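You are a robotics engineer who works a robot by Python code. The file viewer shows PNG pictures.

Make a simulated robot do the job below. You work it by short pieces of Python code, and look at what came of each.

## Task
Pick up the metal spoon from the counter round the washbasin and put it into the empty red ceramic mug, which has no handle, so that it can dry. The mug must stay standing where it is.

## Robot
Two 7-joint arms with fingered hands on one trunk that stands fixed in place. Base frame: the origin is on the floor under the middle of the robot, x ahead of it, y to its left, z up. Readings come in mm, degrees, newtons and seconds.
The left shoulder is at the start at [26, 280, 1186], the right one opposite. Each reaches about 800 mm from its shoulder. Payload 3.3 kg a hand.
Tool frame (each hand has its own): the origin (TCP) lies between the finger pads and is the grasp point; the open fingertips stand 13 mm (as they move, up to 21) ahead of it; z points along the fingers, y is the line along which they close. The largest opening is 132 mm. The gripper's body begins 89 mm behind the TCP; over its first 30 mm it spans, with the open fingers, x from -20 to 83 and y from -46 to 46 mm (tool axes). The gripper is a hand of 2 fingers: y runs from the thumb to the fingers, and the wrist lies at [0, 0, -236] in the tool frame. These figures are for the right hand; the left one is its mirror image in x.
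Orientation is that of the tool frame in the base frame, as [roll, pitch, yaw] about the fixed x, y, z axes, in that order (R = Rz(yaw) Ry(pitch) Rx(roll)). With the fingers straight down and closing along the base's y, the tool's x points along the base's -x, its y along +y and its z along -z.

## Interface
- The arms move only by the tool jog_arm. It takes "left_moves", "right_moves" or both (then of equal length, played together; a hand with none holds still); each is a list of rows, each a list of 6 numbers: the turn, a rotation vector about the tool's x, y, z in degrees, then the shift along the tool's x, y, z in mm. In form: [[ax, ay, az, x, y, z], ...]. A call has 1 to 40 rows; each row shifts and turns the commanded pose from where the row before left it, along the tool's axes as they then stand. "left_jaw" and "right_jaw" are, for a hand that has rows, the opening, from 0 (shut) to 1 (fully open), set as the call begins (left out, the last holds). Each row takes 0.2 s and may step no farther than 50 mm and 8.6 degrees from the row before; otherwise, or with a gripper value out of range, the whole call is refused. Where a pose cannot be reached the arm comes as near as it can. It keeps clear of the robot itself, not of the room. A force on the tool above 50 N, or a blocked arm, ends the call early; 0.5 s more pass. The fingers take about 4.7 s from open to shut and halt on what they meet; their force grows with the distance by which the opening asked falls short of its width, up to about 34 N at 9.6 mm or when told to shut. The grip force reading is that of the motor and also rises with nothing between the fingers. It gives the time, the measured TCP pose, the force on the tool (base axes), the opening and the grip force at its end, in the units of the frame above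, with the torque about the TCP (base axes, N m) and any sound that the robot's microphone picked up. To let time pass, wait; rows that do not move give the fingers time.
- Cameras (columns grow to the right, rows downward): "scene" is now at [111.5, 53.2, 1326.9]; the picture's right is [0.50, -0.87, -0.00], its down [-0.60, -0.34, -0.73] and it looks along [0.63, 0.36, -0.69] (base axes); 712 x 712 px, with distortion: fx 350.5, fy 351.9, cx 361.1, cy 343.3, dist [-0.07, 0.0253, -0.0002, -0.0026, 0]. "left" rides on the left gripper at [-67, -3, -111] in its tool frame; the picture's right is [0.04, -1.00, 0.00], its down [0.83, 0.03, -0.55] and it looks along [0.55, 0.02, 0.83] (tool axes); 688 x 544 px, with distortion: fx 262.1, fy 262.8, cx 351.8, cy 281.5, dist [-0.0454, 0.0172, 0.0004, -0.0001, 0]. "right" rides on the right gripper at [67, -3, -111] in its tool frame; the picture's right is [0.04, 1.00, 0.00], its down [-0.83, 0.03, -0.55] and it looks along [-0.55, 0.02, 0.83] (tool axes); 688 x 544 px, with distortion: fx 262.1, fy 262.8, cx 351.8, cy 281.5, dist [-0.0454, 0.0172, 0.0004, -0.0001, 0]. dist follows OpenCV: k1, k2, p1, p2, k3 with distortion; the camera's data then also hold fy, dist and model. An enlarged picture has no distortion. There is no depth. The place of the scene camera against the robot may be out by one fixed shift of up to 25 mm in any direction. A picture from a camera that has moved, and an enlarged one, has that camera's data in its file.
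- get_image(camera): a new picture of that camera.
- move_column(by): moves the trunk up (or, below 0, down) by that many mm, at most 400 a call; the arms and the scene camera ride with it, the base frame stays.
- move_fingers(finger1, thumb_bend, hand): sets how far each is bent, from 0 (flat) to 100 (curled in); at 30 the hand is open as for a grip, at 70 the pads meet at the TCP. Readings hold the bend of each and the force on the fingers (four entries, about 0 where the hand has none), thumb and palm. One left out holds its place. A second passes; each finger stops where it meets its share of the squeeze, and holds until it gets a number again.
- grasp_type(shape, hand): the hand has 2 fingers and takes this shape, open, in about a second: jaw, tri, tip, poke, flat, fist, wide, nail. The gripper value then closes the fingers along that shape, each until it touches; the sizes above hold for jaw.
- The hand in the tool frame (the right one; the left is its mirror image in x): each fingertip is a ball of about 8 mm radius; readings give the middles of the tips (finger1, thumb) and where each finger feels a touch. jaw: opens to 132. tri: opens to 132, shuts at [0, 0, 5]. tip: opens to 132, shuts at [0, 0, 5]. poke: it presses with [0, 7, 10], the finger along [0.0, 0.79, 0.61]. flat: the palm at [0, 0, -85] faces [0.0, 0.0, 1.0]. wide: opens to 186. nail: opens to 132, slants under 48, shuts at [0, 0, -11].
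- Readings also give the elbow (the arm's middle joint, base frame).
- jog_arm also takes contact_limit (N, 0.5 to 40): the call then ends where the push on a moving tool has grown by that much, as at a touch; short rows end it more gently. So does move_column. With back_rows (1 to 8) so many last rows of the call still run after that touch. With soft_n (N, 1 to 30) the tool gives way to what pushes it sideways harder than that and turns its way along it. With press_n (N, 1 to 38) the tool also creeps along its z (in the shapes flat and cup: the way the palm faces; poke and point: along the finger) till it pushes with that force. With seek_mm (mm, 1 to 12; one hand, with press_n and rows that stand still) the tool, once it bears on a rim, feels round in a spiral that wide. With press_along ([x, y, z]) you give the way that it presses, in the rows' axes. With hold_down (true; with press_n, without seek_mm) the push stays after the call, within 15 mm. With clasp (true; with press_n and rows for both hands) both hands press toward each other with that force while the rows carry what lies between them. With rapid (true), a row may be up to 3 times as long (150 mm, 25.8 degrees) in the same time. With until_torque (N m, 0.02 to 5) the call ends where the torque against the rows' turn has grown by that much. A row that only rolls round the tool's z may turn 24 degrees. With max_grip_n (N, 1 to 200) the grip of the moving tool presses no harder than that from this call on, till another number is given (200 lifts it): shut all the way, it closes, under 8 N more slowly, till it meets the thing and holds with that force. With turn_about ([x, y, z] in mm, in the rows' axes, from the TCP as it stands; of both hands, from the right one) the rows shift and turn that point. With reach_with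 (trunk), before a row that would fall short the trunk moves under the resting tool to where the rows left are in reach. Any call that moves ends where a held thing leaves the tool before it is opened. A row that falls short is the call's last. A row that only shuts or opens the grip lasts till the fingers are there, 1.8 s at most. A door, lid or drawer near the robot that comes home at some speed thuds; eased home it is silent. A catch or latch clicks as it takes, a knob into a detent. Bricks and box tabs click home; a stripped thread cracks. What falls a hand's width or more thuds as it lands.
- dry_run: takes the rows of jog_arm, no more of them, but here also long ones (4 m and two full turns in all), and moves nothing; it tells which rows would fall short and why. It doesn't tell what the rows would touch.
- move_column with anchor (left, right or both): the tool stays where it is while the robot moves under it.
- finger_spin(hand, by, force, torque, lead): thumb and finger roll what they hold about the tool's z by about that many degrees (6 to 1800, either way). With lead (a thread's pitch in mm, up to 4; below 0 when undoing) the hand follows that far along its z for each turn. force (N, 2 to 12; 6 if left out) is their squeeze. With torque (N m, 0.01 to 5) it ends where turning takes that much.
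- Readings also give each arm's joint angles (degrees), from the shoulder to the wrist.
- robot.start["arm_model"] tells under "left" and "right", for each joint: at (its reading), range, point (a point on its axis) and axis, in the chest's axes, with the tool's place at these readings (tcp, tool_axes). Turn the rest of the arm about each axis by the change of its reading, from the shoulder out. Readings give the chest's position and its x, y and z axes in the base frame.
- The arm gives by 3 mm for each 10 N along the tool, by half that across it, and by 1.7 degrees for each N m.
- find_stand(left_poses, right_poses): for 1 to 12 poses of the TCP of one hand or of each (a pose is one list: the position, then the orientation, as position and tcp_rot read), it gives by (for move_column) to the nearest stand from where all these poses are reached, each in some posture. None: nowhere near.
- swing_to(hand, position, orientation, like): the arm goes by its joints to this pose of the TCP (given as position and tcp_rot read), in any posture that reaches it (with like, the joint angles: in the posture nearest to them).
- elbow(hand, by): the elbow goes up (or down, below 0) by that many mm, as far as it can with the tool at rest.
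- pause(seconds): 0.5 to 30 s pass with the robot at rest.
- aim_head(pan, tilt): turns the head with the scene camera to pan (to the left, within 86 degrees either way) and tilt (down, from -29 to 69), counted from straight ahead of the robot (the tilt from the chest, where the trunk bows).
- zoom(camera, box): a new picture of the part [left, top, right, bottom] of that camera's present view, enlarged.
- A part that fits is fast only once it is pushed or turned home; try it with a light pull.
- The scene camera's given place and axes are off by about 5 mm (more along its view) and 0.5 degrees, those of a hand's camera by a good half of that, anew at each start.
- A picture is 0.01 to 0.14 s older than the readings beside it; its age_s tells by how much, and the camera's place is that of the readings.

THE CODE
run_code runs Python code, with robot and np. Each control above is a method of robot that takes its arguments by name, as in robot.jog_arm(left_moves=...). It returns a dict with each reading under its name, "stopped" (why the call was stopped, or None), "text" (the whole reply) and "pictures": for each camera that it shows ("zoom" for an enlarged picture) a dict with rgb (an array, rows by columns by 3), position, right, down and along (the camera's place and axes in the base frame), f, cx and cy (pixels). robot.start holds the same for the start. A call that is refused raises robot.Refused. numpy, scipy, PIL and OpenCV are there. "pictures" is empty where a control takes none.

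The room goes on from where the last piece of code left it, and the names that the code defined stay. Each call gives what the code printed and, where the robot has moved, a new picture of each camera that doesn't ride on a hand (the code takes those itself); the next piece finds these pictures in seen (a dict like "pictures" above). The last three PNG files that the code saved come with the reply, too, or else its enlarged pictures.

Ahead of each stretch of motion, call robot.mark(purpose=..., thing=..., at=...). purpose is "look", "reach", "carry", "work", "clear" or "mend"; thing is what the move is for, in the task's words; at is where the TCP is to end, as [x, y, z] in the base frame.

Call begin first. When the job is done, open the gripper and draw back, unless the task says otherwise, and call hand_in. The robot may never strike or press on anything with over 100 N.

Request:
begin()

```text
The code runs in /workdir/runs/start0.
clock: 0.0
left_position: [266.0, 355.8, 1214.2]
left_tcp_rot: [-180.0, -0.1, 180.0]
left_ft_force: [0.5, 0.6, -0.2]
left_wrist_torque: [-0.01, 0.01, 0.0]
left_gripper_width: 132.0
left_finger_force: 0.0
left_shape: jaw
left_bend: [30.0, 30.0]
left_finger forces: [0.1, 0.0, 0.1, 0.0, 0.1, 0.0]
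left_fingertips: [[-0.3, 73.6, 4.8], [0.0, -75.5, 4.9]]
left_joint angles: [168.6, -19.8, 117.5, 103.9, 83.7, 69.2, -69.0]
left_elbow: [101.2, 205.4, 1459.0]
right_position: [282.7, 26.2, 1213.9]
right_tcp_rot: [-179.9, -0.1, -179.9]
right_ft_force: [1.0, -0.2, -0.4]
right_wrist_torque: [0.01, -0.01, 0.03]
right_gripper_width: 132.1
right_finger_force: 0.0
right_shape: jaw
right_bend: [30.0, 30.0]
right_finger forces: [0.0, 0.0, 0.0, 0.0, 0.1, 0.1]
right_fingertips: [[0.3, 73.7, 6.0], [0.4, -73.5, 5.0]]
right_joint angles: [168.4, -15.4, -133.0, 75.3, 5.6, 84.5, 144.5]
right_elbow: [108.5, -183.7, 1446.7]
trunk travel left (down, up): [-467.0, 294.0]
chest position: [8.2, 0.8, 1185.7]
chest axes: [[0.9995, 0.0, -0.0303], [0.0, 1.0, -0.0011], [0.0303, 0.0011, 0.9995]]
head pan, tilt: [30.0, 43.3]
at 0 s; pictures: scene
```

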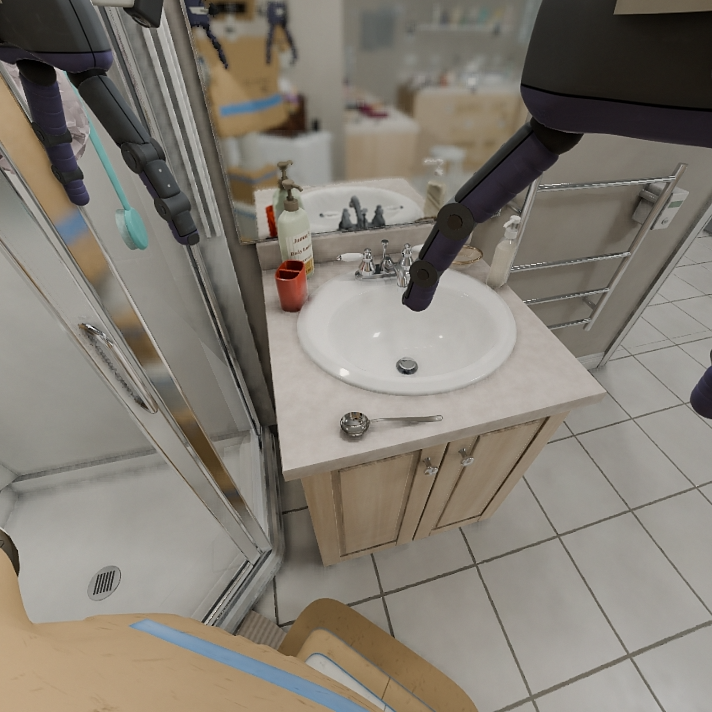

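```python
import json, cv2
from PIL import Image
print(robot.start.keys())
print(json.dumps(robot.start["arm_model"], default=lambda o: np.array(o).tolist()))
p=robot.start["pictures"]["scene"]
print({k:v for k,v in p.items() if k!='rgb'})
z1=robot.zoom(camera="scene", box=[325,360,455,490])
z2=robot.zoom(camera="scene", box=[230,205,350,325])
Image.fromarray(z1["pictures"]["zoom"]["rgb"]).save("z1.png")
Image.fromarray(z2["pictures"]["zoom"]["rgb"]).save("z2.png")
print(z1["text"]);print(z2["text"])
```

```text
dict_keys(['stopped', 'text', 'clock', 'left_position', 'left_tcp_rot', 'left_ft_force', 'left_wrist_torque', 'left_gripper_width', 'left_finger_force', 'left_shape', 'left_bend', 'left_finger forces', 'left_fingertips', 'left_joint angles', 'left_elbow', 'right_position', 'right_tcp_rot', 'right_ft_force', 'right_wrist_torque', 'right_gripper_width', 'right_finger_force', 'right_shape', 'right_bend', 'right_finger forces', 'right_fingertips', 'right_joint angles', 'right_elbow', 'trunk travel left (down, up)', 'chest position', 'chest axes', 'head pan, tilt', 'pictures', 'arm_model'])
{"left": {"at": [168.58, -19.85, 117.49, 103.93, 83.71, 69.16, -69.05], "range": [[-66.0, 170.0], [-23.0, 147.0], [-147.0, 147.0], [2.0, 144.0], [-84.0, 84.0], [-115.0, 115.0], [-172.0, 172.0]], "point": [[17.2, 212.8, 1.1], [17.2, 278.9, 1.2], [33.3, 249.1, 81.7], [85.3, 203.3, 275.5], [183.4, 376.2, 297.9], [245.9, 352.6, 274.6], [247.7, 352.7, 219.7]], "axis": [[0.0, -1.0, -0.0011], [-0.9807, -0.0003, 0.1958], [-0.1841, 0.3406, -0.922], [-0.8393, 0.4337, 0.3278], [-0.3019, 0.1297, -0.9445], [0.3575, 0.9338, 0.0139], [-0.0323, -0.0025, 0.9995]], "slides": [false, false, false, false, false, false, false], "tcp": [253.6, 353.2, 38.4], "tool_axes": [[-0.9995, 0.0002, -0.0323], [0.0001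, 1.0, 0.0026], [0.0323, 0.0025, -0.9995]]}, "right": {"at": [168.44, -15.43, -133.0, 75.3, 5.61, 84.45, 144.49], "range": [[-66.0, 170.0], [-23.0, 147.0], [-147.0, 147.0], [2.0, 144.0], [-84.0, 84.0], [-115.0, 115.0], [-172.0, 172.0]], "point": [[17.2, -215.5, 0.6], [17.2, -281.6, 0.6], [33.9, -258.4, 83.1], [90.7, -184.4, 266.6], [221.6, -33.8, 280.0], [262.7, 23.5, 274.6], [264.5, 23.6, 219.6]], "axis": [[0.0, -1.0, -0.0011], [0.9802, 0.0003, -0.1981], [0.1909, 0.265, 0.9451], [-0.7528, 0.6575, -0.0323], [0.0249, 0.0774, 0.9967], [-0.8135, 0.581, -0.0248], [0.0314, 0.0013, -0.9995]], "slides": [false, false, false, false, false, false, false], "tcp": [270.2, 23.8, 38.3], "tool_axes": [[-0.9995, 0.0002, -0.0314], [0.0001, 1.0, 0.0013], [0.0314, 0.0013, -0.9995]]}}
{'position': array([ 111.5,   53.2, 1326.9]), 'right': array([ 4.995e-01, -8.663e-01, -2.000e-04]), 'down': array([-0.5956, -0.3433, -0.7263]), 'along': array([ 0.6291,  0.3629, -0.6874]), 'f': 350.5, 'cx': 361.1, 'cy': 343.3, 'fy': 351.9, 'dist': array([-0.07  ,  0.0253, -0.0002, -0.0026,  0.    ]), 'model': 'radial', 'age_s': 0.047}
5.39 times; it has an f, cx and cy of its own
5.84 times; it has an f, cx and cy of its own
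at 0 s; pictures: z1.png, z2.png
```

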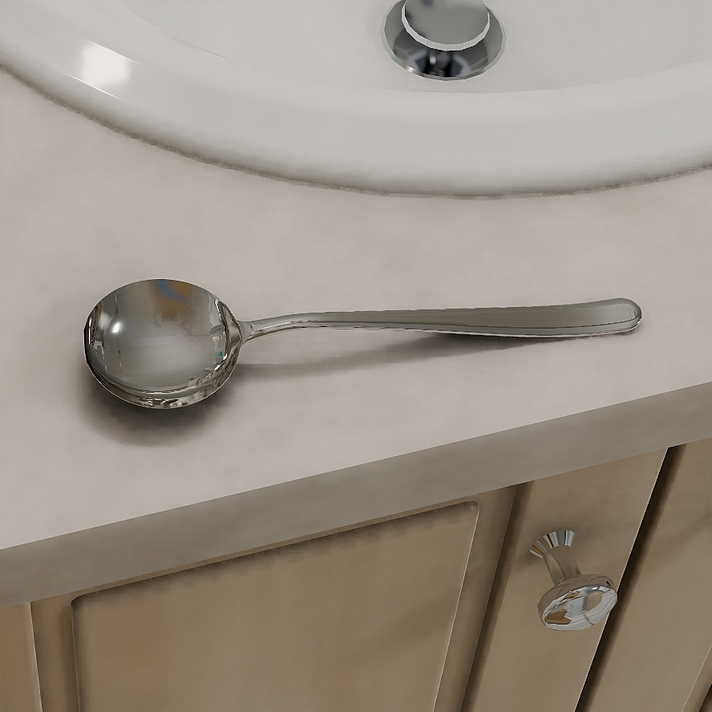

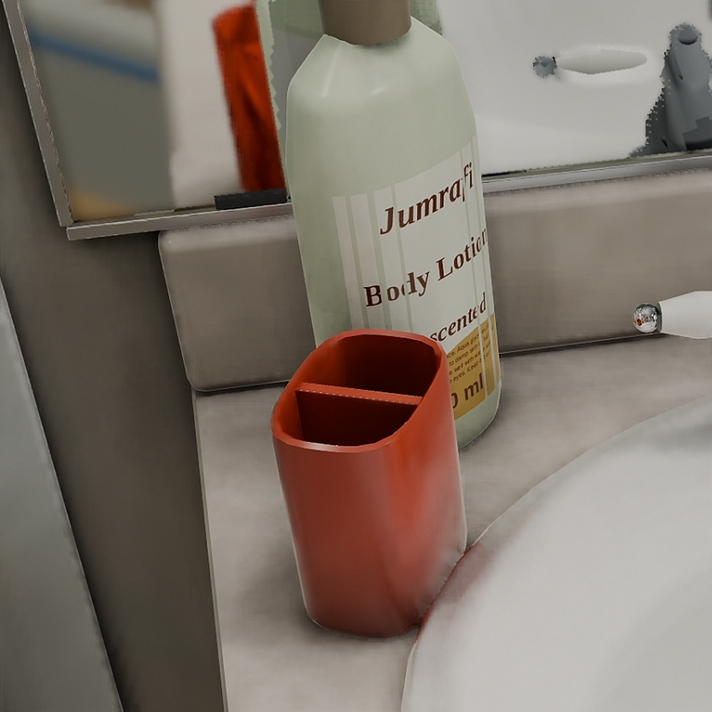

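```python
l0=robot.get_image(camera="left"); r0=robot.get_image(camera="right")
Image.fromarray(l0["pictures"]["left"]["rgb"]).save("l0.png")
Image.fromarray(r0["pictures"]["right"]["rgb"]).save("r0.png")
print(l0["text"]);print(r0["text"])
print({k:v for k,v in l0["pictures"]["left"].items() if k!='rgb'})
```

```text
taken
taken
{'position': array([ 333.6,  353.4, 1324.9]), 'right': array([-4.090e-02, -9.992e-01, -2.000e-04]), 'down': array([-0.8327,  0.034 ,  0.5526]), 'along': array([-0.5522,  0.0227, -0.8334]), 'f': 262.1, 'cx': 351.8, 'cy': 281.5, 'fy': 262.8, 'dist': array([-0.0454,  0.0172,  0.0004, -0.0001,  0.    ]), 'model': 'radial', 'age_s': 0.035}
at 0 s; pictures: l0.png, r0.png
```

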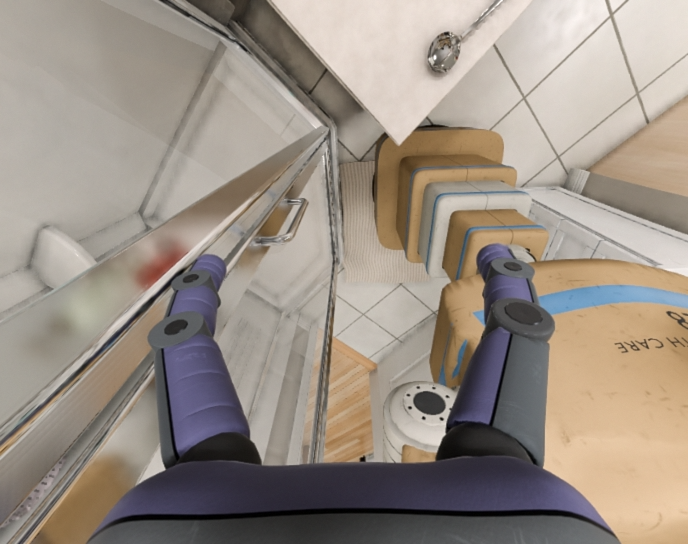

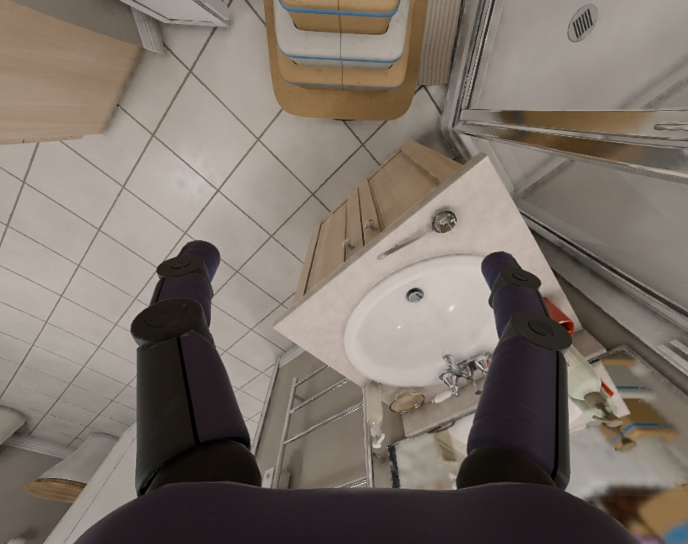

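```python
zr=robot.zoom(camera="right", box=[365,180,475,280])
zl=robot.zoom(camera="left", box=[400,0,520,95])
zr2=robot.zoom(camera="right", box=[510,275,610,355])
for n,z in (("zr",zr),("zl",zl),("zr2",zr2)):
    Image.fromarray(z["pictures"]["zoom"]["rgb"]).save(n+".png")
    print(z["pictures"]["zoom"]["rgb"].shape,{k:v for k,v in z["pictures"]["zoom"].items() if k!='rgb'})
```

```text
(541, 688, 3) {'position': array([ 216.7,   25.6, 1326.4]), 'right': array([-0.0408,  0.9992, -0.0011]), 'down': array([0.8332, 0.0346, 0.5517]), 'along': array([ 0.5513,  0.0216, -0.8341]), 'f': 1399.3, 'cx': -25.3, 'cy': 549.1, 'age_s': 0.021}
(541, 688, 3) {'position': array([ 333.6,  353.4, 1324.9]), 'right': array([-4.090e-02, -9.992e-01, -2.000e-04]), 'down': array([-0.8327,  0.034 ,  0.5526]), 'along': array([-0.5522,  0.0227, -0.8334]), 'f': 1422.0, 'cx': -260.6, 'cy': 1572.3, 'age_s': 0.035}
(541, 688, 3) {'position': array([ 216.7,   25.6, 1326.4]), 'right': array([-0.0408,  0.9992, -0.0011]), 'down': array([0.8332, 0.0346, 0.5517]), 'along': array([ 0.5513,  0.0216, -0.8341]), 'f': 1710.1, 'cx': -1048.0, 'cy': 46.6, 'age_s': 0.021}
at 0 s; pictures: zr.png, zl.png, zr2.png
```

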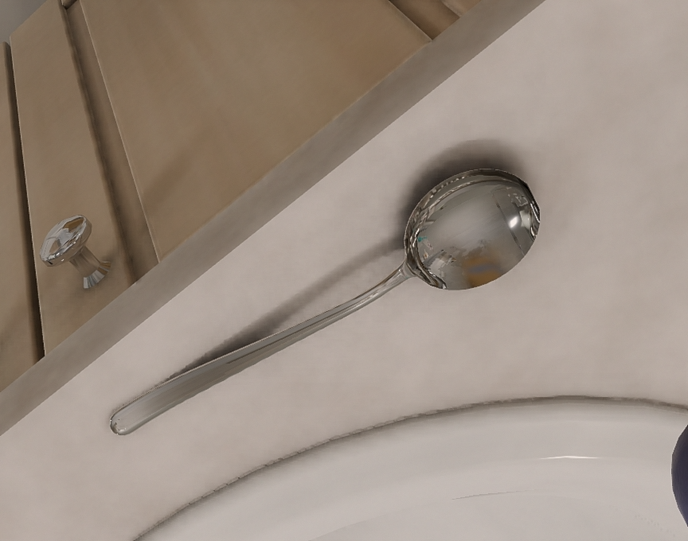

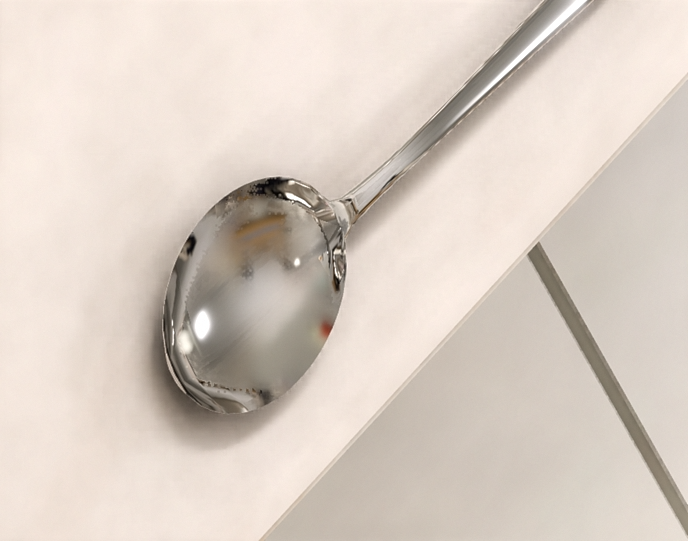

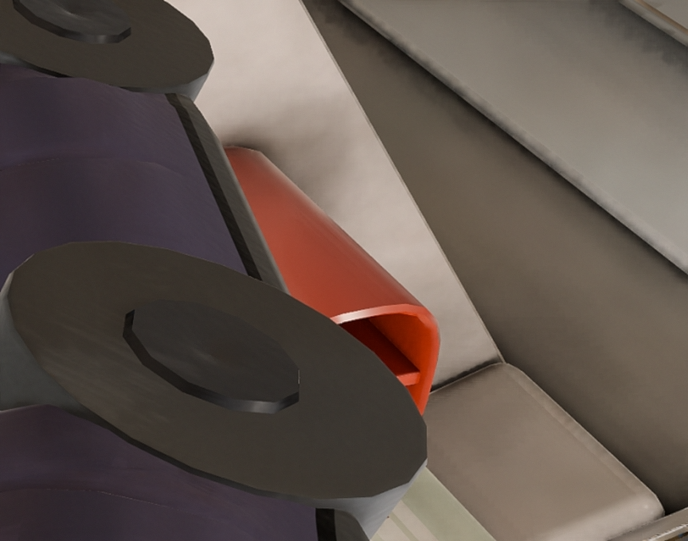

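```python
def ray(p,u,v):
    if 'dist' in p and p.get('dist') is not None:
        K=np.array([[p['f'],0,p['cx']],[0,p.get('fy',p['f']),p['cy']],[0,0,1]])
        x,y=cv2.undistortPointsIter(np.array([[[u,v]]],float),K,np.array(p['dist']),None,None,(3,100,1e-9))[0,0]
    else:
        x=(u-p['cx'])/p['f']; y=(v-p['cy'])/p['f']
    d=p['right']*x+p['down']*y+p['along']
    return np.array(p['position'],float), d/np.linalg.norm(d)
def tri(rs):
    A=np.zeros((3,3));b=np.zeros(3)
    for o,d in rs:
        M=np.eye(3)-np.outer(d,d);A+=M;b+=M@o
    X=np.linalg.solve(A,b)
    return X,[round(float(np.linalg.norm(np.cross(X-o,d))),1) for o,d in rs]
def onz(p,u,v,z):
    o,d=ray(p,u,v); return o+d*(z-o[2])/d[2]
def proj(p,X):
    X=np.atleast_2d(X)-p['position']
    c=np.stack([X@p['right'],X@p['down'],X@p['along']],1)
    K=np.array([[p['f'],0,p['cx']],[0,p.get('fy',p['f']),p['cy']],[0,0,1]])
    return cv2.projectPoints(c,np.zeros(3),np.zeros(3),K,np.array(p.get('dist',np.zeros(5)),float))[0][:,0]
def Z(cam,box,name=None):
    z=robot.zoom(camera=cam,box=[int(round(b)) for b in box])["pictures"]["zoom"]
    if name: Image.fromarray(z['rgb']).save(name+".png")
    return z
np.set_printoptions(precision=1,suppress=True)
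Z1=z1["pictures"]["zoom"];Z2=z2["pictures"]["zoom"];ZR=zr["pictures"]["zoom"];ZL=zl["pictures"]["zoom"];ZR2=zr2["pictures"]["zoom"]
S0=robot.start["pictures"]["scene"];L0=l0["pictures"]["left"];R0=r0["pictures"]["right"]
print('neck LR',tri([ray(ZR,407,269),ray(ZL,347,210)]))
print('neck all',tri([ray(ZR,407,269),ray(ZL,347,210),ray(Z1,246,331)]))
print('end',tri([ray(ZR,111,427),ray(Z1,641,313)]))
cs=Z("scene",[250,420,370,540],"cs");cl=Z("left",[350,100,450,180],"cl");cr=Z("right",[435,120,535,200],"cr")
```

```text
neck LR (array([414.6, 195.3, 829.1]), [2.1, 2.1])
neck all (array([411.6, 199.2, 833.2]), [4.6, 5.2, 8.1])
end (array([511.5, 102.9, 781.2]), [5.7, 5.7])
at 0 s; pictures: cs.png, cl.png, cr.png
```

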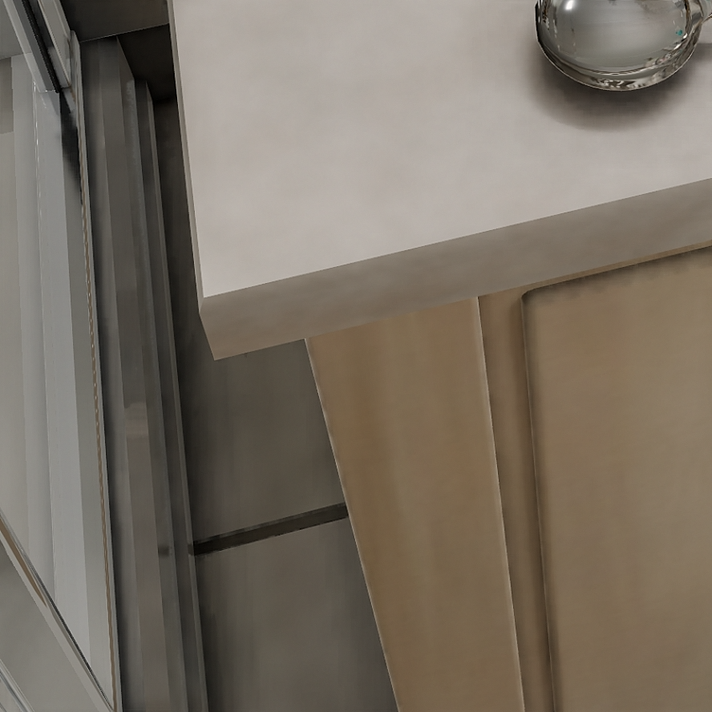

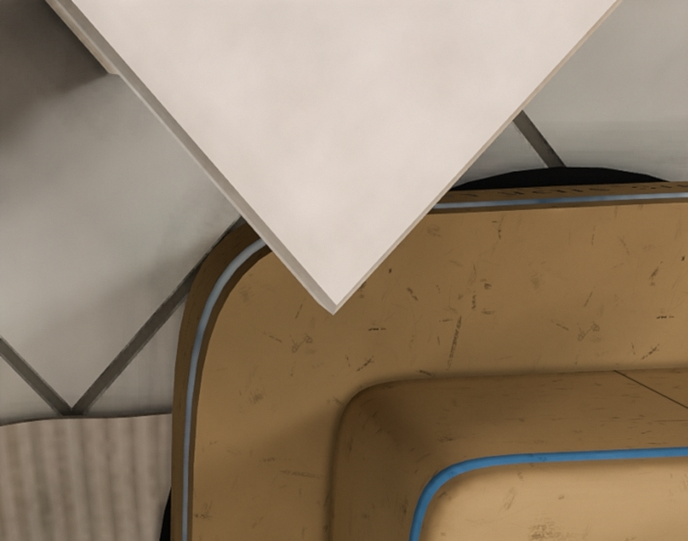

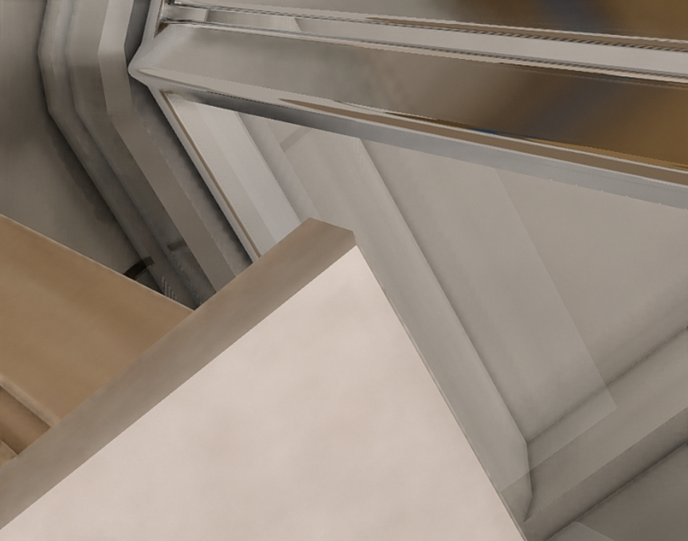

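```python
print('corner LR',tri([ray(cl,335,304),ray(cr,356,246)]))
print('corner all',tri([ray(cl,335,304),ray(cr,356,246),ray(cs,204,297)]))
for z in (805,812,820):
    print(z)
    print(' corner',onz(cs,204,297,z),onz(cl,335,304,z),onz(cr,356,246,z))
    print(' end',onz(Z1,641,313,z+6),onz(ZR,111,427,z+6))
    print(' neck',onz(Z1,246,331,z+15),onz(ZL,347,210,z+15),onz(ZR,407,269,z+15))
    print(' backleft',onz(Z2,194,391,z),onz(ZR2,503,361,z))
    print(' frontright',onz(S0,606,392,z),onz(R0,274,328,z))
cs2=Z("scene",[540,330,660,450],"cs2");cr2=Z("right",[230,285,330,365],"cr2")
big=Z("scene",[130,60,530,460],"big")
```

```text
corner LR (array([276.7, 272.8, 811.1]), [2.3, 2.3])
corner all (array([274.9, 276. , 816.3]), [5.6, 4.5, 8.4])
805
 corner [275.1 289.2 805. ] [278.3 271.1 805. ] [275.2 276.6 805. ]
 end [491.2 105.5 811. ] [493.9  93.3 811. ]
 neck [415.8 210.4 820. ] [418.1 191.6 820. ] [416.  198.9 820. ]
 backleft [706.9 716.8 805. ] [691.1 689.5 805. ]
 frontright [ 708.6 -154.2  805. ] [ 721. -166.  805.]
812
 corner [272.9 286.  812. ] [279.  272.2 812. ] [274.4 273.2 812. ]
 end [486.  104.8 818. ] [490.2  92.4 818. ]
 neck [411.6 208.3 827. ] [416.9 193.8 827. ] [413.3 196.5 827. ]
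 backleft [698.9 707.9 812. ] [684.7 680.6 812. ]
 frontright [ 700.6 -151.4  812. ] [ 714.3 -163.4  812. ]
820
 corner [270.4 282.4 820. ] [279.9 273.5 820. ] [273.5 269.4 820. ]
 end [480.2 104.  826. ] [485.9  91.3 826. ]
 neck [406.8 205.8 835. ] [415.6 196.4 835. ] [410.1 193.8 835. ]
 backleft [689.8 697.7 820. ] [677.4 670.4 820. ]
 frontright [ 691.5 -148.2  820. ] [ 706.5 -160.5  820. ]
at 0 s; pictures: cs2.png, cr2.png, big.png
```

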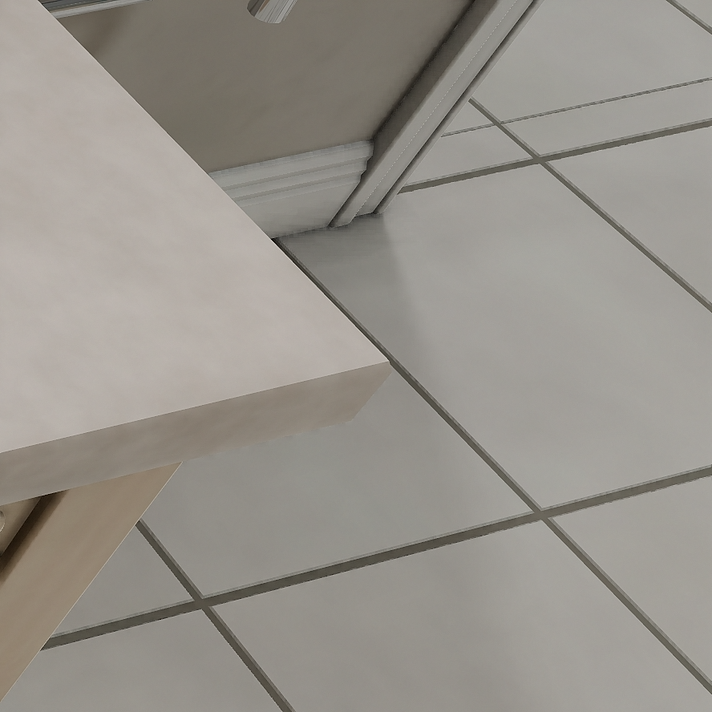

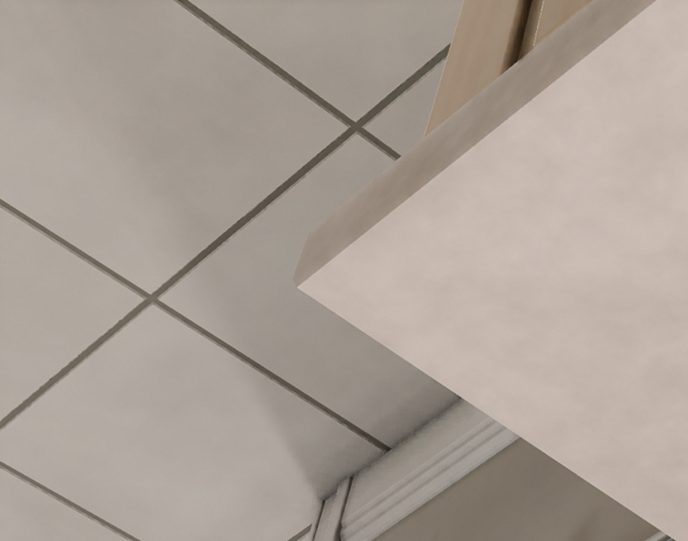

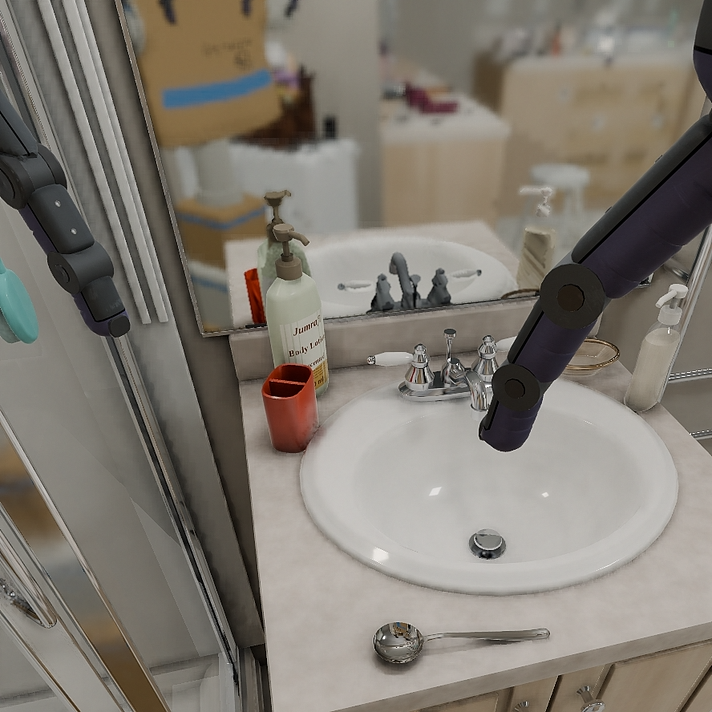

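```python
from scipy.optimize import least_squares
from scipy.spatial.transform import Rotation as Rot
print(onz(cs2,539,514,0),onz(cr2,151,298,0))
print(onz(cs2,204,601,0),onz(cr2,356,126,0))
for uv in [(524,97),(611,17),(640,122)]: 
    X=onz(L0,*uv,0);print(X,proj(S0,X),proj(R0,X))
def adj(p,c):
    q=dict(p);R=Rot.from_rotvec(np.radians(c[3:])).as_matrix()
    q['position']=p['position']+c[:3]
    for k in('right','down','along'): q[k]=R@p[k]
    return q
t1=Z("left",[490,0,670,140],"t1");t2=Z("right",[170,50,330,180],"t2");t3=Z("scene",[470,490,690,710],"t3")
```

```text
[1515.6 -590.7    0. ] [1519.6 -623.4    0. ]
[1288.4 -359.5    0. ] [1284.3 -387.8    0. ]
[ 357.6 -374.9    0. ] [[540.  696.2]] [[263.  143.3]]
[ 582.4 -612.2    0. ] [[638.6 657.7]] [[221.9 191.7]]
[ 246.3 -915.9    0. ] [[1035.1 1257. ]] [[134.9 110.6]]
at 0 s; pictures: t1.png, t2.png, t3.png
```

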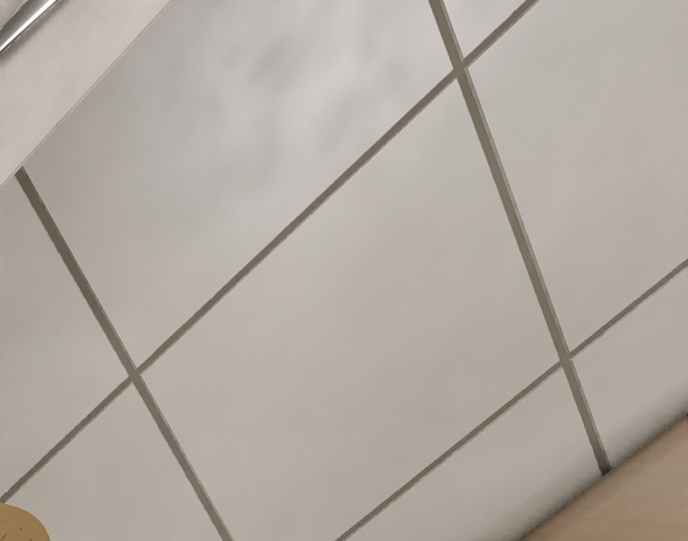

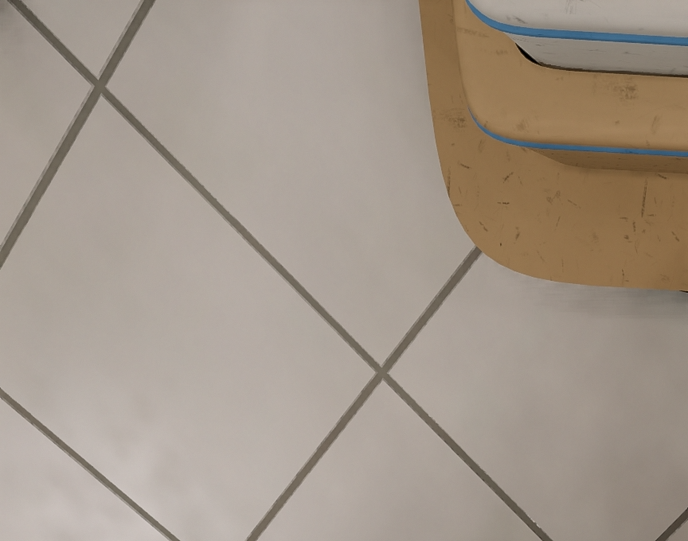

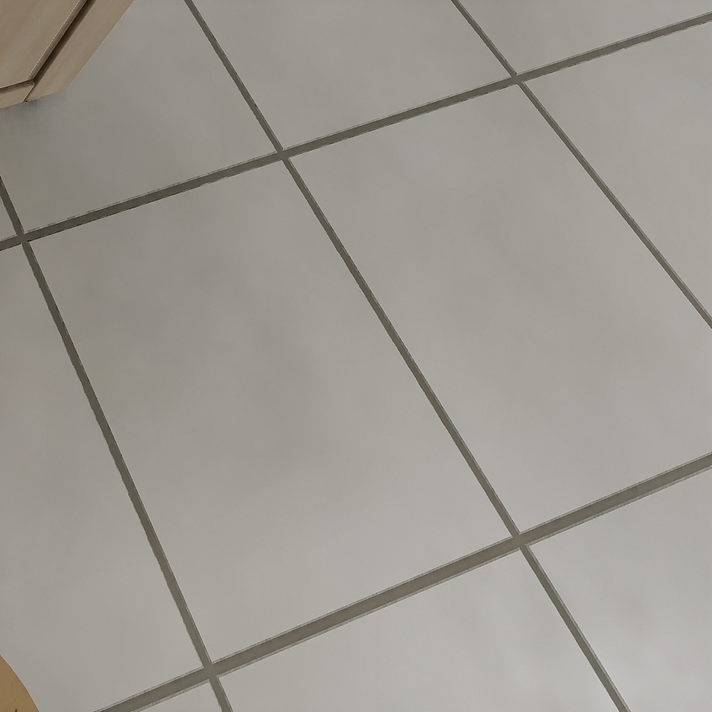

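```python
pts={
 'corner':([(cs,'s',204,297),(cl,'l',335,304),(cr,'r',356,246)],'c'),
 'fr':([(cs2,'s',389,362),(cr2,'r',297,287)],'c'),
 'bl':([(Z2,'s',194,391),(ZR2,'r',503,361)],'c'),
 'neck':([(ZR,'r',407,269),(ZL,'l',347,210),(Z1,'s',246,331)],None),
 'end':([(ZR,'r',111,427),(Z1,'s',641,313)],None),
 'ta':([(cs2,'s',539,514),(cr2,'r',151,298)],'f'),
 'tb':([(cs2,'s',204,601),(cr2,'r',356,126)],'f'),
 'tc':([(t1,'l',135,375),(t2,'r',382,374),(t3,'s',212,672)],'f'),
 'td':([(t1,'l',460,68),(t3,'s',521,541)],'f'),
 'te':([(t1,'l',565,359),(t2,'r',100,87)],'f'),
}
names=list(pts)
def unpack(x):
    C={'s':x[0:6],'l':x[6:12],'r':x[12:18]}
    return C,x[18],x[19],x[20:].reshape(-1,3)
def res(x):
    C,zc,zf,P=unpack(x);r=[]
    for n,X in zip(names,P):
        ob,k=pts[n]
        for p,c,u,v in ob:
            r+=list((proj(adj(p,C[c]),X)[0]-[u,v])/2.0)
        if k=='c': r.append((X[2]-zc)/0.3)
        if k=='f': r.append((X[2]-zf)/0.5)
    r+=list(C['s']/[13,13,13,.4,.4,.4])+list(C['l']/[2.5,2.5,2.5,.25,.25,.25])+list(C['r']/[2.5,2.5,2.5,.25,.25,.25])+[zf/3]
    return np.array(r)
x0=np.r_[np.zeros(18),812,0,np.concatenate([onz(pts[n][0][0][0],*pts[n][0][0][2:],0 if pts[n][1]=='f' else 815) for n in names])]
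s=least_squares(res,x0);C,zc,zf,P=unpack(s.x)
np.set_printoptions(precision=2,suppress=True)
print(C,zc,zf,s.cost);sd=np.sqrt(np.diag(np.linalg.inv(s.jac.T@s.jac)));print(sd[18])
for n,X in zip(names,P):print(n,X)
A2=adj(Z2,C['s'])
print('mug base');
for uv in [(308,615),(330,631),(370,638),(405,632),(420,622),(466,548)]: print(onz(A2,*uv,zc))
for h in (95,105,115):
    print('rim',h)
    for uv in [(272,425),(290,445),(340,452),(380,447),(412,420),(445,365),(436,342),(380,329),(335,337),(300,370)]: print(onz(A2,*uv,zc+h))
    print('R',[onz(adj(ZR2,C['r']),*uv,zc+h) for uv in [(335,317),(400,304),(432,315),(438,345),(425,410)]])
```

```text
{'s': array([  0.71, -23.77,  -2.97,  -0.9 ,   1.17,   2.99]), 'l': array([-14.59,  12.29,   2.34,   1.11,  -2.17,  -6.27]), 'r': array([ 14.56, -11.41,  -4.54,  -1.03,   1.01,   4.  ])} 733.3450727354054 3.3371210267343523 3829.2721147907514
4.355421173193801
corner [268.55 290.11 733.36]
fr [ 787.19 -176.52  733.22]
bl [694.28 764.16 733.46]
neck [409.56 196.56 794.96]
end [537.1  103.55 715.28]
ta [1511.35 -554.06    3.27]
tb [1272.39 -339.05    3.28]
tc [ 328.65 -376.56    2.74]
td [ 537.73 -585.31    3.61]
te [ 210.46 -756.7     3.87]
mug base
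[603.71 599.77 733.35]
[600.62 583.79 733.35]
[606.72 565.5  733.35]
[618.52 555.1  733.35]
[627.64 554.02 733.35]
[681.65 571.27 733.35]
rim 95
[611.59 607.15 828.35]
[604.76 590.67 828.35]
[612.4  569.72 828.35]
[624.3  558.12 828.35]
[646.98 559.85 828.35]
[687.82 575.43 828.35]
[700.17 590.79 828.35]
[694.74 618.88 828.35]
[678.58 631.35 828.35]
[649.85 626.14 828.35]
R [array([599.41, 565.37, 828.35]), array([590.46, 585.46, 828.35]), array([594.02, 600.01, 828.35]), array([607.66, 610.55, 828.35]), array([639.65, 624.53, 828.35])]
rim 105
[601.51 595.49 838.35]
[594.82 579.34 838.35]
[602.3  558.82 838.35]
[613.97 547.46 838.35]
[636.19 549.15 838.35]
[676.2  564.41 838.35]
[688.3  579.47 838.35]
[682.99 606.99 838.35]
[667.15 619.21 838.35]
[639.   614.1  838.35]
R [array([591.95, 554.2 , 838.35]), array([583.19, 573.89, 838.35]), array([586.67, 588.14, 838.35]), array([600.04, 598.47, 838.35]), array([631.37, 612.16, 838.35])]
rim 115
[591.43 583.83 848.35]
[584.88 568.02 848.35]
[592.21 547.92 848.35]
[603.64 536.79 848.35]
[625.4  538.45 848.35]
[664.59 553.39 848.35]
[676.44 568.14 848.35]
[671.23 595.09 848.35]
[655.72 607.06 848.35]
[628.15 602.06 848.35]
R [array([584.49, 543.04, 848.35]), array([575.91, 562.31, 848.35]), array([579.32, 576.27, 848.35]), array([592.41, 586.39, 848.35]), array([623.1 , 599.79, 848.35])]
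at 0 s; pictures: none, as the robot has not moved
```

```python
for n in names:
    if pts[n][1]=='f': print(n,[onz(p,u,v,0) for p,c,u,v in pts[n][0]])
print(onz(t3,24,238,0),onz(t3,283,154,0),onz(t3,518,79,0))
print({k:v for k,v in t1.items() if k!='rgb'})
```

```text
ta [array([1515.55, -590.67,    0.  ]), array([1519.61, -623.38,    0.  ])]
tb [array([1288.42, -359.54,    0.  ]), array([1284.31, -387.78,    0.  ])]
tc [array([ 355.28, -377.19,    0.  ]), array([ 342.63, -394.65,    0.  ]), array([ 344.11, -357.81,    0.  ])]
td [array([ 587.34, -611.22,    0.  ]), array([ 573.86, -590.45,    0.  ])]
te [array([ 350.44, -844.03,    0.  ]), array([ 102.65, -633.65,    0.  ])]
[ 583.6  -124.47    0.  ] [ 814.19 -358.05    0.  ] [1043.87 -592.34    0.  ]
{'position': array([ 333.6,  353.4, 1324.9]), 'right': array([-0.04, -1.  , -0.  ]), 'down': array([-0.83,  0.03,  0.55]), 'along': array([-0.55,  0.02, -0.83]), 'f': 972.6, 'cx': -524.4, 'cy': 1075.9, 'age_s': 0.035}
at 0 s; pictures: none, as the robot has not moved
```

```python
pts['te']=([(t1,'l',565,359)],'f');pts['tf']=([(t2,'r',100,87)],'f')
pts['tg']=([(t3,'s',24,238)],'f');pts['th']=([(t3,'s',283,154)],'f');pts['ti']=([(t3,'s',518,79)],'f')
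grid={'tc':(0,0),'td':(0,1),'te':(-1,1),'tf':(-1,0),'tg':(1,0),'th':(1,1),'ti':(1,2),'tb':(2,2),'ta':(2,3)}
names=list(pts)
def res2(x):
    r=list(res(x[:-4]));C,zc,zf,P=unpack(x[:-4]);ox,oy,a,t=x[-4:];a=np.radians(a)
    for n,X in zip(names,P):
        if n in grid:
            i,j=grid[n];r+=list((X[:2]-[ox,oy]-t*i*np.array([np.cos(a),np.sin(a)])-t*j*np.array([np.sin(a),-np.cos(a)]))/1.0)
    return np.array(r)
x0=np.r_[np.zeros(18),812,0,np.concatenate([onz(pts[n][0][0][0],*pts[n][0][0][2:],0 if pts[n][1]=='f' else 815) for n in names]),345,-380,45,330]
s=least_squares(res2,x0);C,zc,zf,P=unpack(s.x[:-4])
print(C,zc,zf,s.cost,s.x[-4:]);sd=np.sqrt(np.diag(np.linalg.inv(s.jac.T@s.jac)));print(sd[18])
np.set_printoptions(precision=1,suppress=True)
for n,X in zip(names,P):print(n,X)
A2=adj(Z2,C['s'])
print('mug base');
for uv in [(308,615),(330,631),(370,638),(405,632),(420,622),(466,548)]: print(onz(A2,*uv,zc))
for h in (95,105,115):
    print('rim',h)
    for uv in [(272,425),(290,445),(340,452),(380,447),(412,420),(445,365),(436,342),(380,329),(335,337),(300,370)]: print(onz(A2,*uv,zc+h))
    print('R',[onz(adj(ZR2,C['r']),*uv,zc+h) for uv in [(335,317),(400,304),(432,315),(438,345),(425,410)]])
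```

```text
{'s': array([ 9.88, -2.95,  6.63, -1.01,  0.2 ,  0.05]), 'l': array([-0.68,  0.24,  1.3 , -0.38,  0.11,  0.1 ]), 'r': array([ 0.32, -0.13, -1.54,  0.26, -0.48, -0.17])} 822.0642774062823 -0.015169670828825144 15.622079729680607 [ 350.92 -387.56   44.99  335.43]
4.048038239450975
corner [278.4 270.4 822.1]
fr [ 708.8 -163.2  822.1]
bl [687.1 675.4 822.1]
neck [413.9 194.1 839.1]
end [490.3  92.7 827.5]
ta [1536.7 -624.3   -0.1]
tb [1300.1 -387.6    0.1]
tc [ 351.8 -388.     0.1]
td [ 587.3 -625.    -0.1]
te [ 350.4 -861.6   -0.1]
tf [ 113.3 -624.8    0. ]
tg [ 588.8 -150.5    0. ]
th [ 825.4 -387.6   -0. ]
ti [1062.1 -625.1   -0. ]
mug base
[586.6 526.7 822.1]
[583.2 512.9 822.1]
[587.8 496.7 822.1]
[597.9 487.2 822.1]
[606.  485.9 822.1]
[654.9 499.3 822.1]
rim 95
[579.7 520.  917.1]
[573.1 506.2 917.1]
[578.9 488.2 917.1]
[588.7 477.9 917.1]
[608.5 478.8 917.1]
[644.8 490.9 917.1]
[656.3 503.7 917.1]
[652.7 527.8 917.1]
[639.1 538.9 917.1]
[613.8 535.2 917.1]
R [array([580.7, 487.4, 917.1]), array([574.4, 505.6, 917.1]), array([578.8, 518.4, 917.1]), array([591.7, 527.2, 917.1]), array([621.2, 538.6, 917.1])]
rim 105
[568.7 508.8 927.1]
[562.3 495.3 927.1]
[567.9 477.6 927.1]
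[577.5 467.7 927.1]
[596.8 468.5 927.1]
[632.2 480.3 927.1]
[643.4 492.8 927.1]
[639.9 516.3 927.1]
[626.7 527.2 927.1]
[602.  523.6 927.1]
R [array([571.8, 476.1, 927.1]), array([565.7, 493.8, 927.1]), array([569.9, 506.3, 927.1]), array([582.5, 514.9, 927.1]), array([611.3, 526. , 927.1])]
rim 115
[557.7 497.5 937.1]
[551.4 484.3 937.1]
[556.9 467.1 937.1]
[566.3 457.4 937.1]
[585.1 458.2 937.1]
[619.7 469.7 937.1]
[630.6 481.9 937.1]
[627.2 504.9 937.1]
[614.2 515.4 937.1]
[590.2 511.9 937.1]
R [array([562.9, 464.7, 937.1]), array([556.9, 482. , 937.1]), array([561. , 494.2, 937.1]), array([573.3, 502.6, 937.1]), array([601.4, 513.4, 937.1])]
at 0 s; pictures: none, as the robot has not moved
```

```python
a=Z("left",[140,0,420,300],"a");b=Z("right",[420,40,688,260],"b");c=Z("scene",[0,270,360,630],"c")
```

```text
at 0 s; pictures: a.png, b.png, c.png
```

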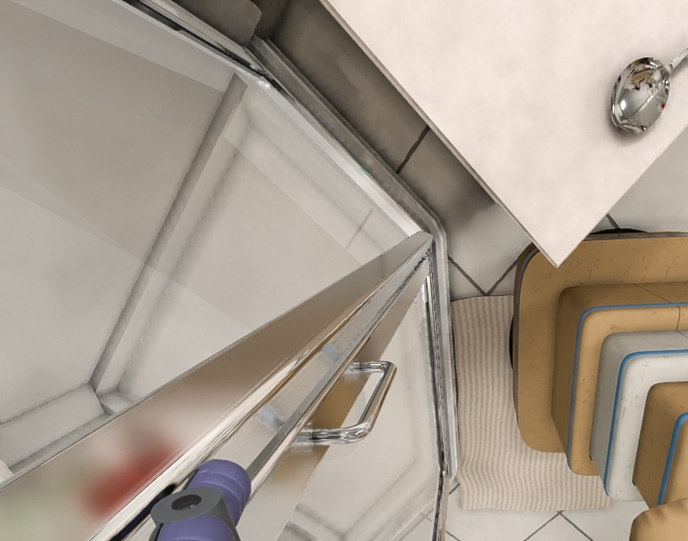

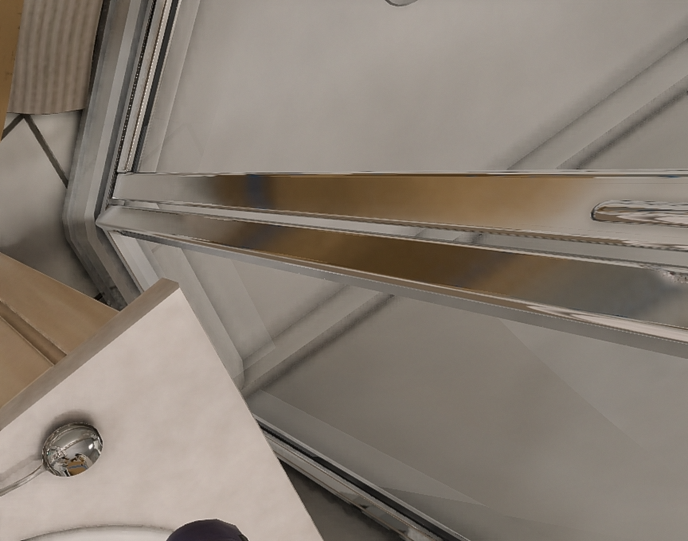

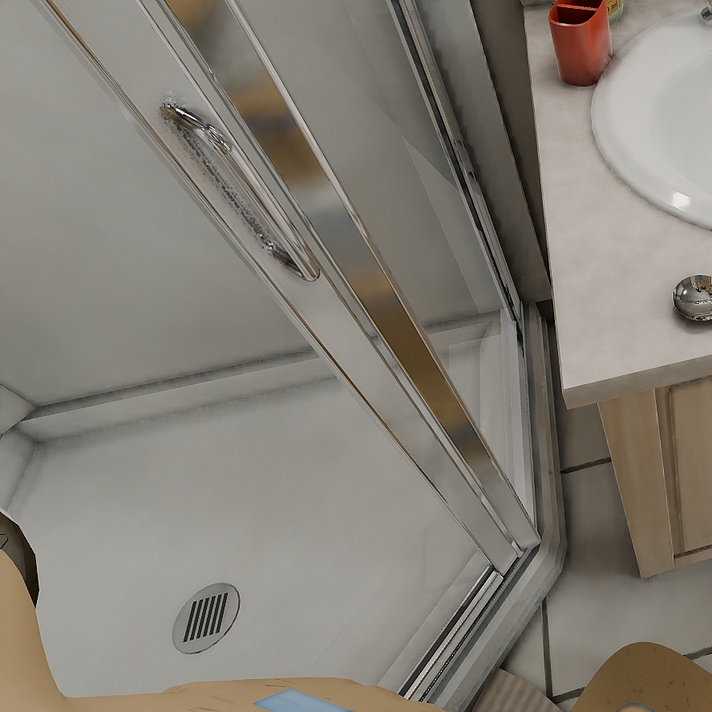

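```python
Aa,Ab,Ac=adj(a,C['l']),adj(b,C['r']),adj(c,C['s'])
print('post foot',tri([ray(Aa,432,238),ray(Ab,98,222),ray(Ac,540,542)]))
print('handle low root',tri([ray(Aa,352,368),ray(Ab,598,211),ray(Ac,277,252)]))
print('handle top root',tri([ray(Aa,305,436),ray(Ac,168,110)]))
print('handle top bend',tri([ray(Aa,362,432),ray(Ac,222,140)]))
print('handle low bend',tri([ray(Aa,390,368),ray(Ac,313,272)]))
print('panel far',tri([ray(Aa,268,82),ray(Ac,521,340)]))
A1,AR,AL=adj(Z1,C['s']),adj(ZR,C['r']),adj(ZL,C['l'])
neck=P[names.index('neck')];end=P[names.index('end')]
u=(end-neck)*[1,1,0];u/=np.linalg.norm(u);w=np.cross([0,0,1],u);print(u*100,np.degrees(np.arctan2(u[1],u[0])))
def onplane(p,uu,vv,P0,n):
    o,d=ray(p,uu,vv);return o+d*((P0-o)@n)/(d@n)
for p,L in ((A1,[(246,331),(270,324),(300,320),(350,319),(400,319),(450,320),(500,321),(550,320),(600,317),(641,313),(84,335)]),(AR,[(407,269),(380,289),(350,307),(300,331),(250,354),(200,379),(150,405),(111,427),(537,198)]),(AL,[(347,210),(400,163),(450,114),(500,64),(560,5),(180,385)])):
    print([ (round((X-neck)@u),round(X[2]-zc,1)) for X in [onplane(p,*uv,neck,w) for uv in L]])
print('widths',[round(float((onz(AR,*p1,zc+h)-onz(AR,*p2,zc+h))@w),1) for p1,p2,h in [((378,284),(384,294),20),((347,301),(353,313),20),((297,324),(303,339),16),((146,392),(157,416),4)]])
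print('bowl',[np.round([(X-neck)@u,(X-neck)@w]) for X in [onz(AR,*uv,zc+16) for uv in [(460,171),(500,170),(537,198),(535,240),(490,282),(440,288),(405,240)]]])
Bg=adj(big,C['s'])
print('lotion',onz(A2,470,445,zc),onz(A2,500,400,zc))
print('faucet',onz(Bg,400,392,zc+15),onz(Bg,370,360,zc+75))
d=Z("scene",[335,390,400,455],"d");e=Z("right",[405,200,465,248],"e")
```

```text
post foot (array([270.1, 440.7, 126. ]), [1.2, 1.0, 1.5])
handle low root (array([218.8, 459.8, 924.4]), [2.3, 15.5, 14.0])
handle top root (array([ 218.6,  458.1, 1077.5]), [4.3, 4.3])
handle top bend (array([ 220.1,  423.6, 1070. ]), [0.4, 0.4])
handle low bend (array([220.2, 425.2, 941.1]), [0.2, 0.2])
panel far (array([561.3, 766.4,  23.1]), [2.3, 2.3])
[ 60.2 -79.9  -0. ] -53.01057823034548
[(0, np.float64(17.1)), (7, np.float64(19.7)), (17, np.float64(20.3)), (32, np.float64(18.1)), (48, np.float64(15.5)), (64, np.float64(12.2)), (81, np.float64(8.9)), (97, np.float64(6.7)), (114, np.float64(5.6)), (127, np.float64(5.5)), (-49, np.float64(23.4))]
[(0, np.float64(16.7)), (12, np.float64(19.5)), (24, np.float64(19.9)), (44, np.float64(16.2)), (65, np.float64(11.7)), (86, np.float64(8.5)), (109, np.float64(6.0)), (127, np.float64(5.2)), (-50, np.float64(20.1))]
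[(0, np.float64(17.5)), (11, np.float64(23.9)), (27, np.float64(17.9)), (44, np.float64(9.2)), (63, np.float64(1.4)), (-62, np.float64(65.7))]
widths [-4.9, -5.7, -6.9, -11.9]
bowl [array([-32., -23.]), array([-43., -15.]), array([-50.,   2.]), array([-43.,  17.]), array([-23.,  23.]), array([-7., 14.]), array([ -4., -10.])]
lotion [717.  542.7 822.1] [753.3 552.4 822.1]
faucet [772.  434.2 837.1] [740.7 464.8 897.1]
at 0 s; pictures: d.png, e.png
```

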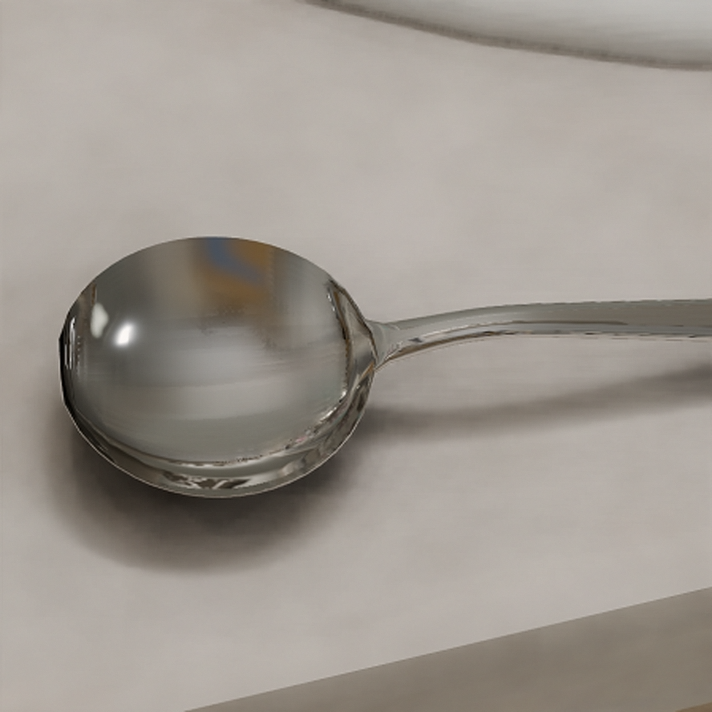

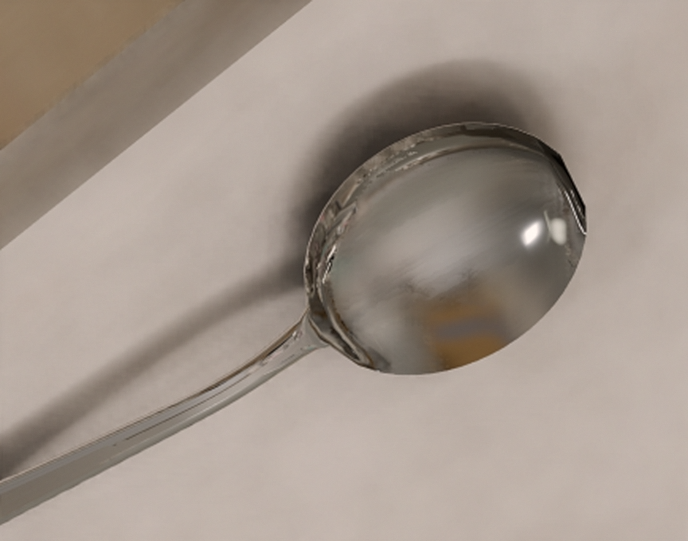

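```python
AM=robot.start['arm_model']['left']
st=robot.start
def fk(q,st=st,M=AM):
    R=np.eye(3);t=np.zeros(3);Ps=[]
    for i in range(7):
        p=np.array(M['point'][i]);ax=np.array(M['axis'][i]);ax=ax/np.linalg.norm(ax)
        Ps.append(R@p+t)
        Ri=Rot.from_rotvec(ax*np.radians(q[i]-M['at'][i])).as_matrix()
        t=t+R@(p-Ri@p);R=R@Ri
    Ps.append(R@np.array(M['tcp'])+t)
    Rc=np.array(st['chest axes']).T;pc=np.array(st['chest position'])
    return np.array(Ps)@Rc.T+pc, Rc@R@np.array(M['tool_axes']).T
q0=np.array(st['left_joint angles'])
Ps,R_=fk(q0);print(Ps,R_)
lo,hi=np.array(AM['range']).T
def pose(r,h='left'): return np.array(r[h+'_position'],float),Rot.from_euler('xyz',r[h+'_tcp_rot'],degrees=True).as_matrix()
def rpy(R): return Rot.from_matrix(R).as_euler('xyz',degrees=True)
def rows_from(p,R,poses):
    out=[]
    for p2,R2 in poses:
        out.append([float(v) for v in np.r_[np.degrees(Rot.from_matrix(R.T@R2).as_rotvec()),R.T@(p2-p)]]);p,R=p2,R2
    return out
def Rgrasp(tilt):
    t=np.radians(tilt);z=np.array([0,0,-1.])*np.cos(t)+u*np.sin(t);x=u*np.cos(t)+np.array([0,0,1.])*np.sin(t)
    return np.stack([x,np.cross(z,x),z],1)
def Rmug(az,tilt):
    t=np.radians(tilt);h=np.array([np.cos(np.radians(az)),np.sin(np.radians(az)),0])
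    z=h*np.cos(t)+np.array([0,0,-1.])*np.sin(t);x=-h*np.sin(t)+np.array([0,0,-1.])*np.cos(t)
    return np.stack([x,np.cross(z,x),z],1)
# vertical post edges: azimuth intersections
def az_int(r1,r2):
    A=np.stack([r1[1][:2],-r2[1][:2]],1);s=np.linalg.solve(A,(r2[0]-r1[0])[:2]);return r1[0][:2]+s[0]*r1[1][:2]
print('post edge',az_int(ray(Aa,250,418),ray(Ab,688,350)), az_int(ray(Aa,250,418),ray(Ac,235,0)))
p0,Rl0=pose(st)
g=neck+u*15;g[2]=zc+18
dr=robot.dry_run(left_moves=rows_from(p0,Rl0,[(g+[0,0,70],Rgrasp(20)),(g,Rgrasp(20)),(g+[0,0,80],Rgrasp(20)),(np.array([595,500,1060.]),Rmug(40,25)),(np.array([595,500,945.]),Rmug(40,25))]))
print(dr)
```

```text
[[  25.4  213.6 1186. ]
 [  25.4  279.7 1186.1]
 [  43.9  250.1 1266.1]
 [ 101.7  204.6 1458.3]
 [ 200.5  377.6 1477.5]
 [ 262.3  353.9 1452.4]
 [ 262.4  354.  1397.5]
 [ 262.8  354.2 1216.1]] [[-1. -0.  0.]
 [-0.  1.  0.]
 [-0.  0. -1.]]
post edge [273.1 433.2] [268.4 439.4]
{'stopped': None, 'text': "left hand would fall short: row 1, 2, 3, 4, 5 (row 1: the arm would meet the robot's body; short by 123.0 mm and 41.0 degrees; another posture of the arm reaches the last pose; with reach_with the robot looks for a place from which the rows are in reach)\nleft fingertips at the last pose, as now bent (base frame): [[550.0, 559.0, 945.0], [646.0, 445.0, 945.0]]", 'left hand would fall short': "row 1, 2, 3, 4, 5 (row 1: the arm would meet the robot's body; short by 123.0 mm and 41.0 degrees; another posture of the arm reaches the last pose; with reach_with the robot looks for a place from which the rows are in reach)", 'left fingertips at the last pose, as now bent (base frame)': [[550.0, 559.0, 945.0], [646.0, 445.0, 945.0]], 'pictures': {}}
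at 0 s; pictures: scene
```

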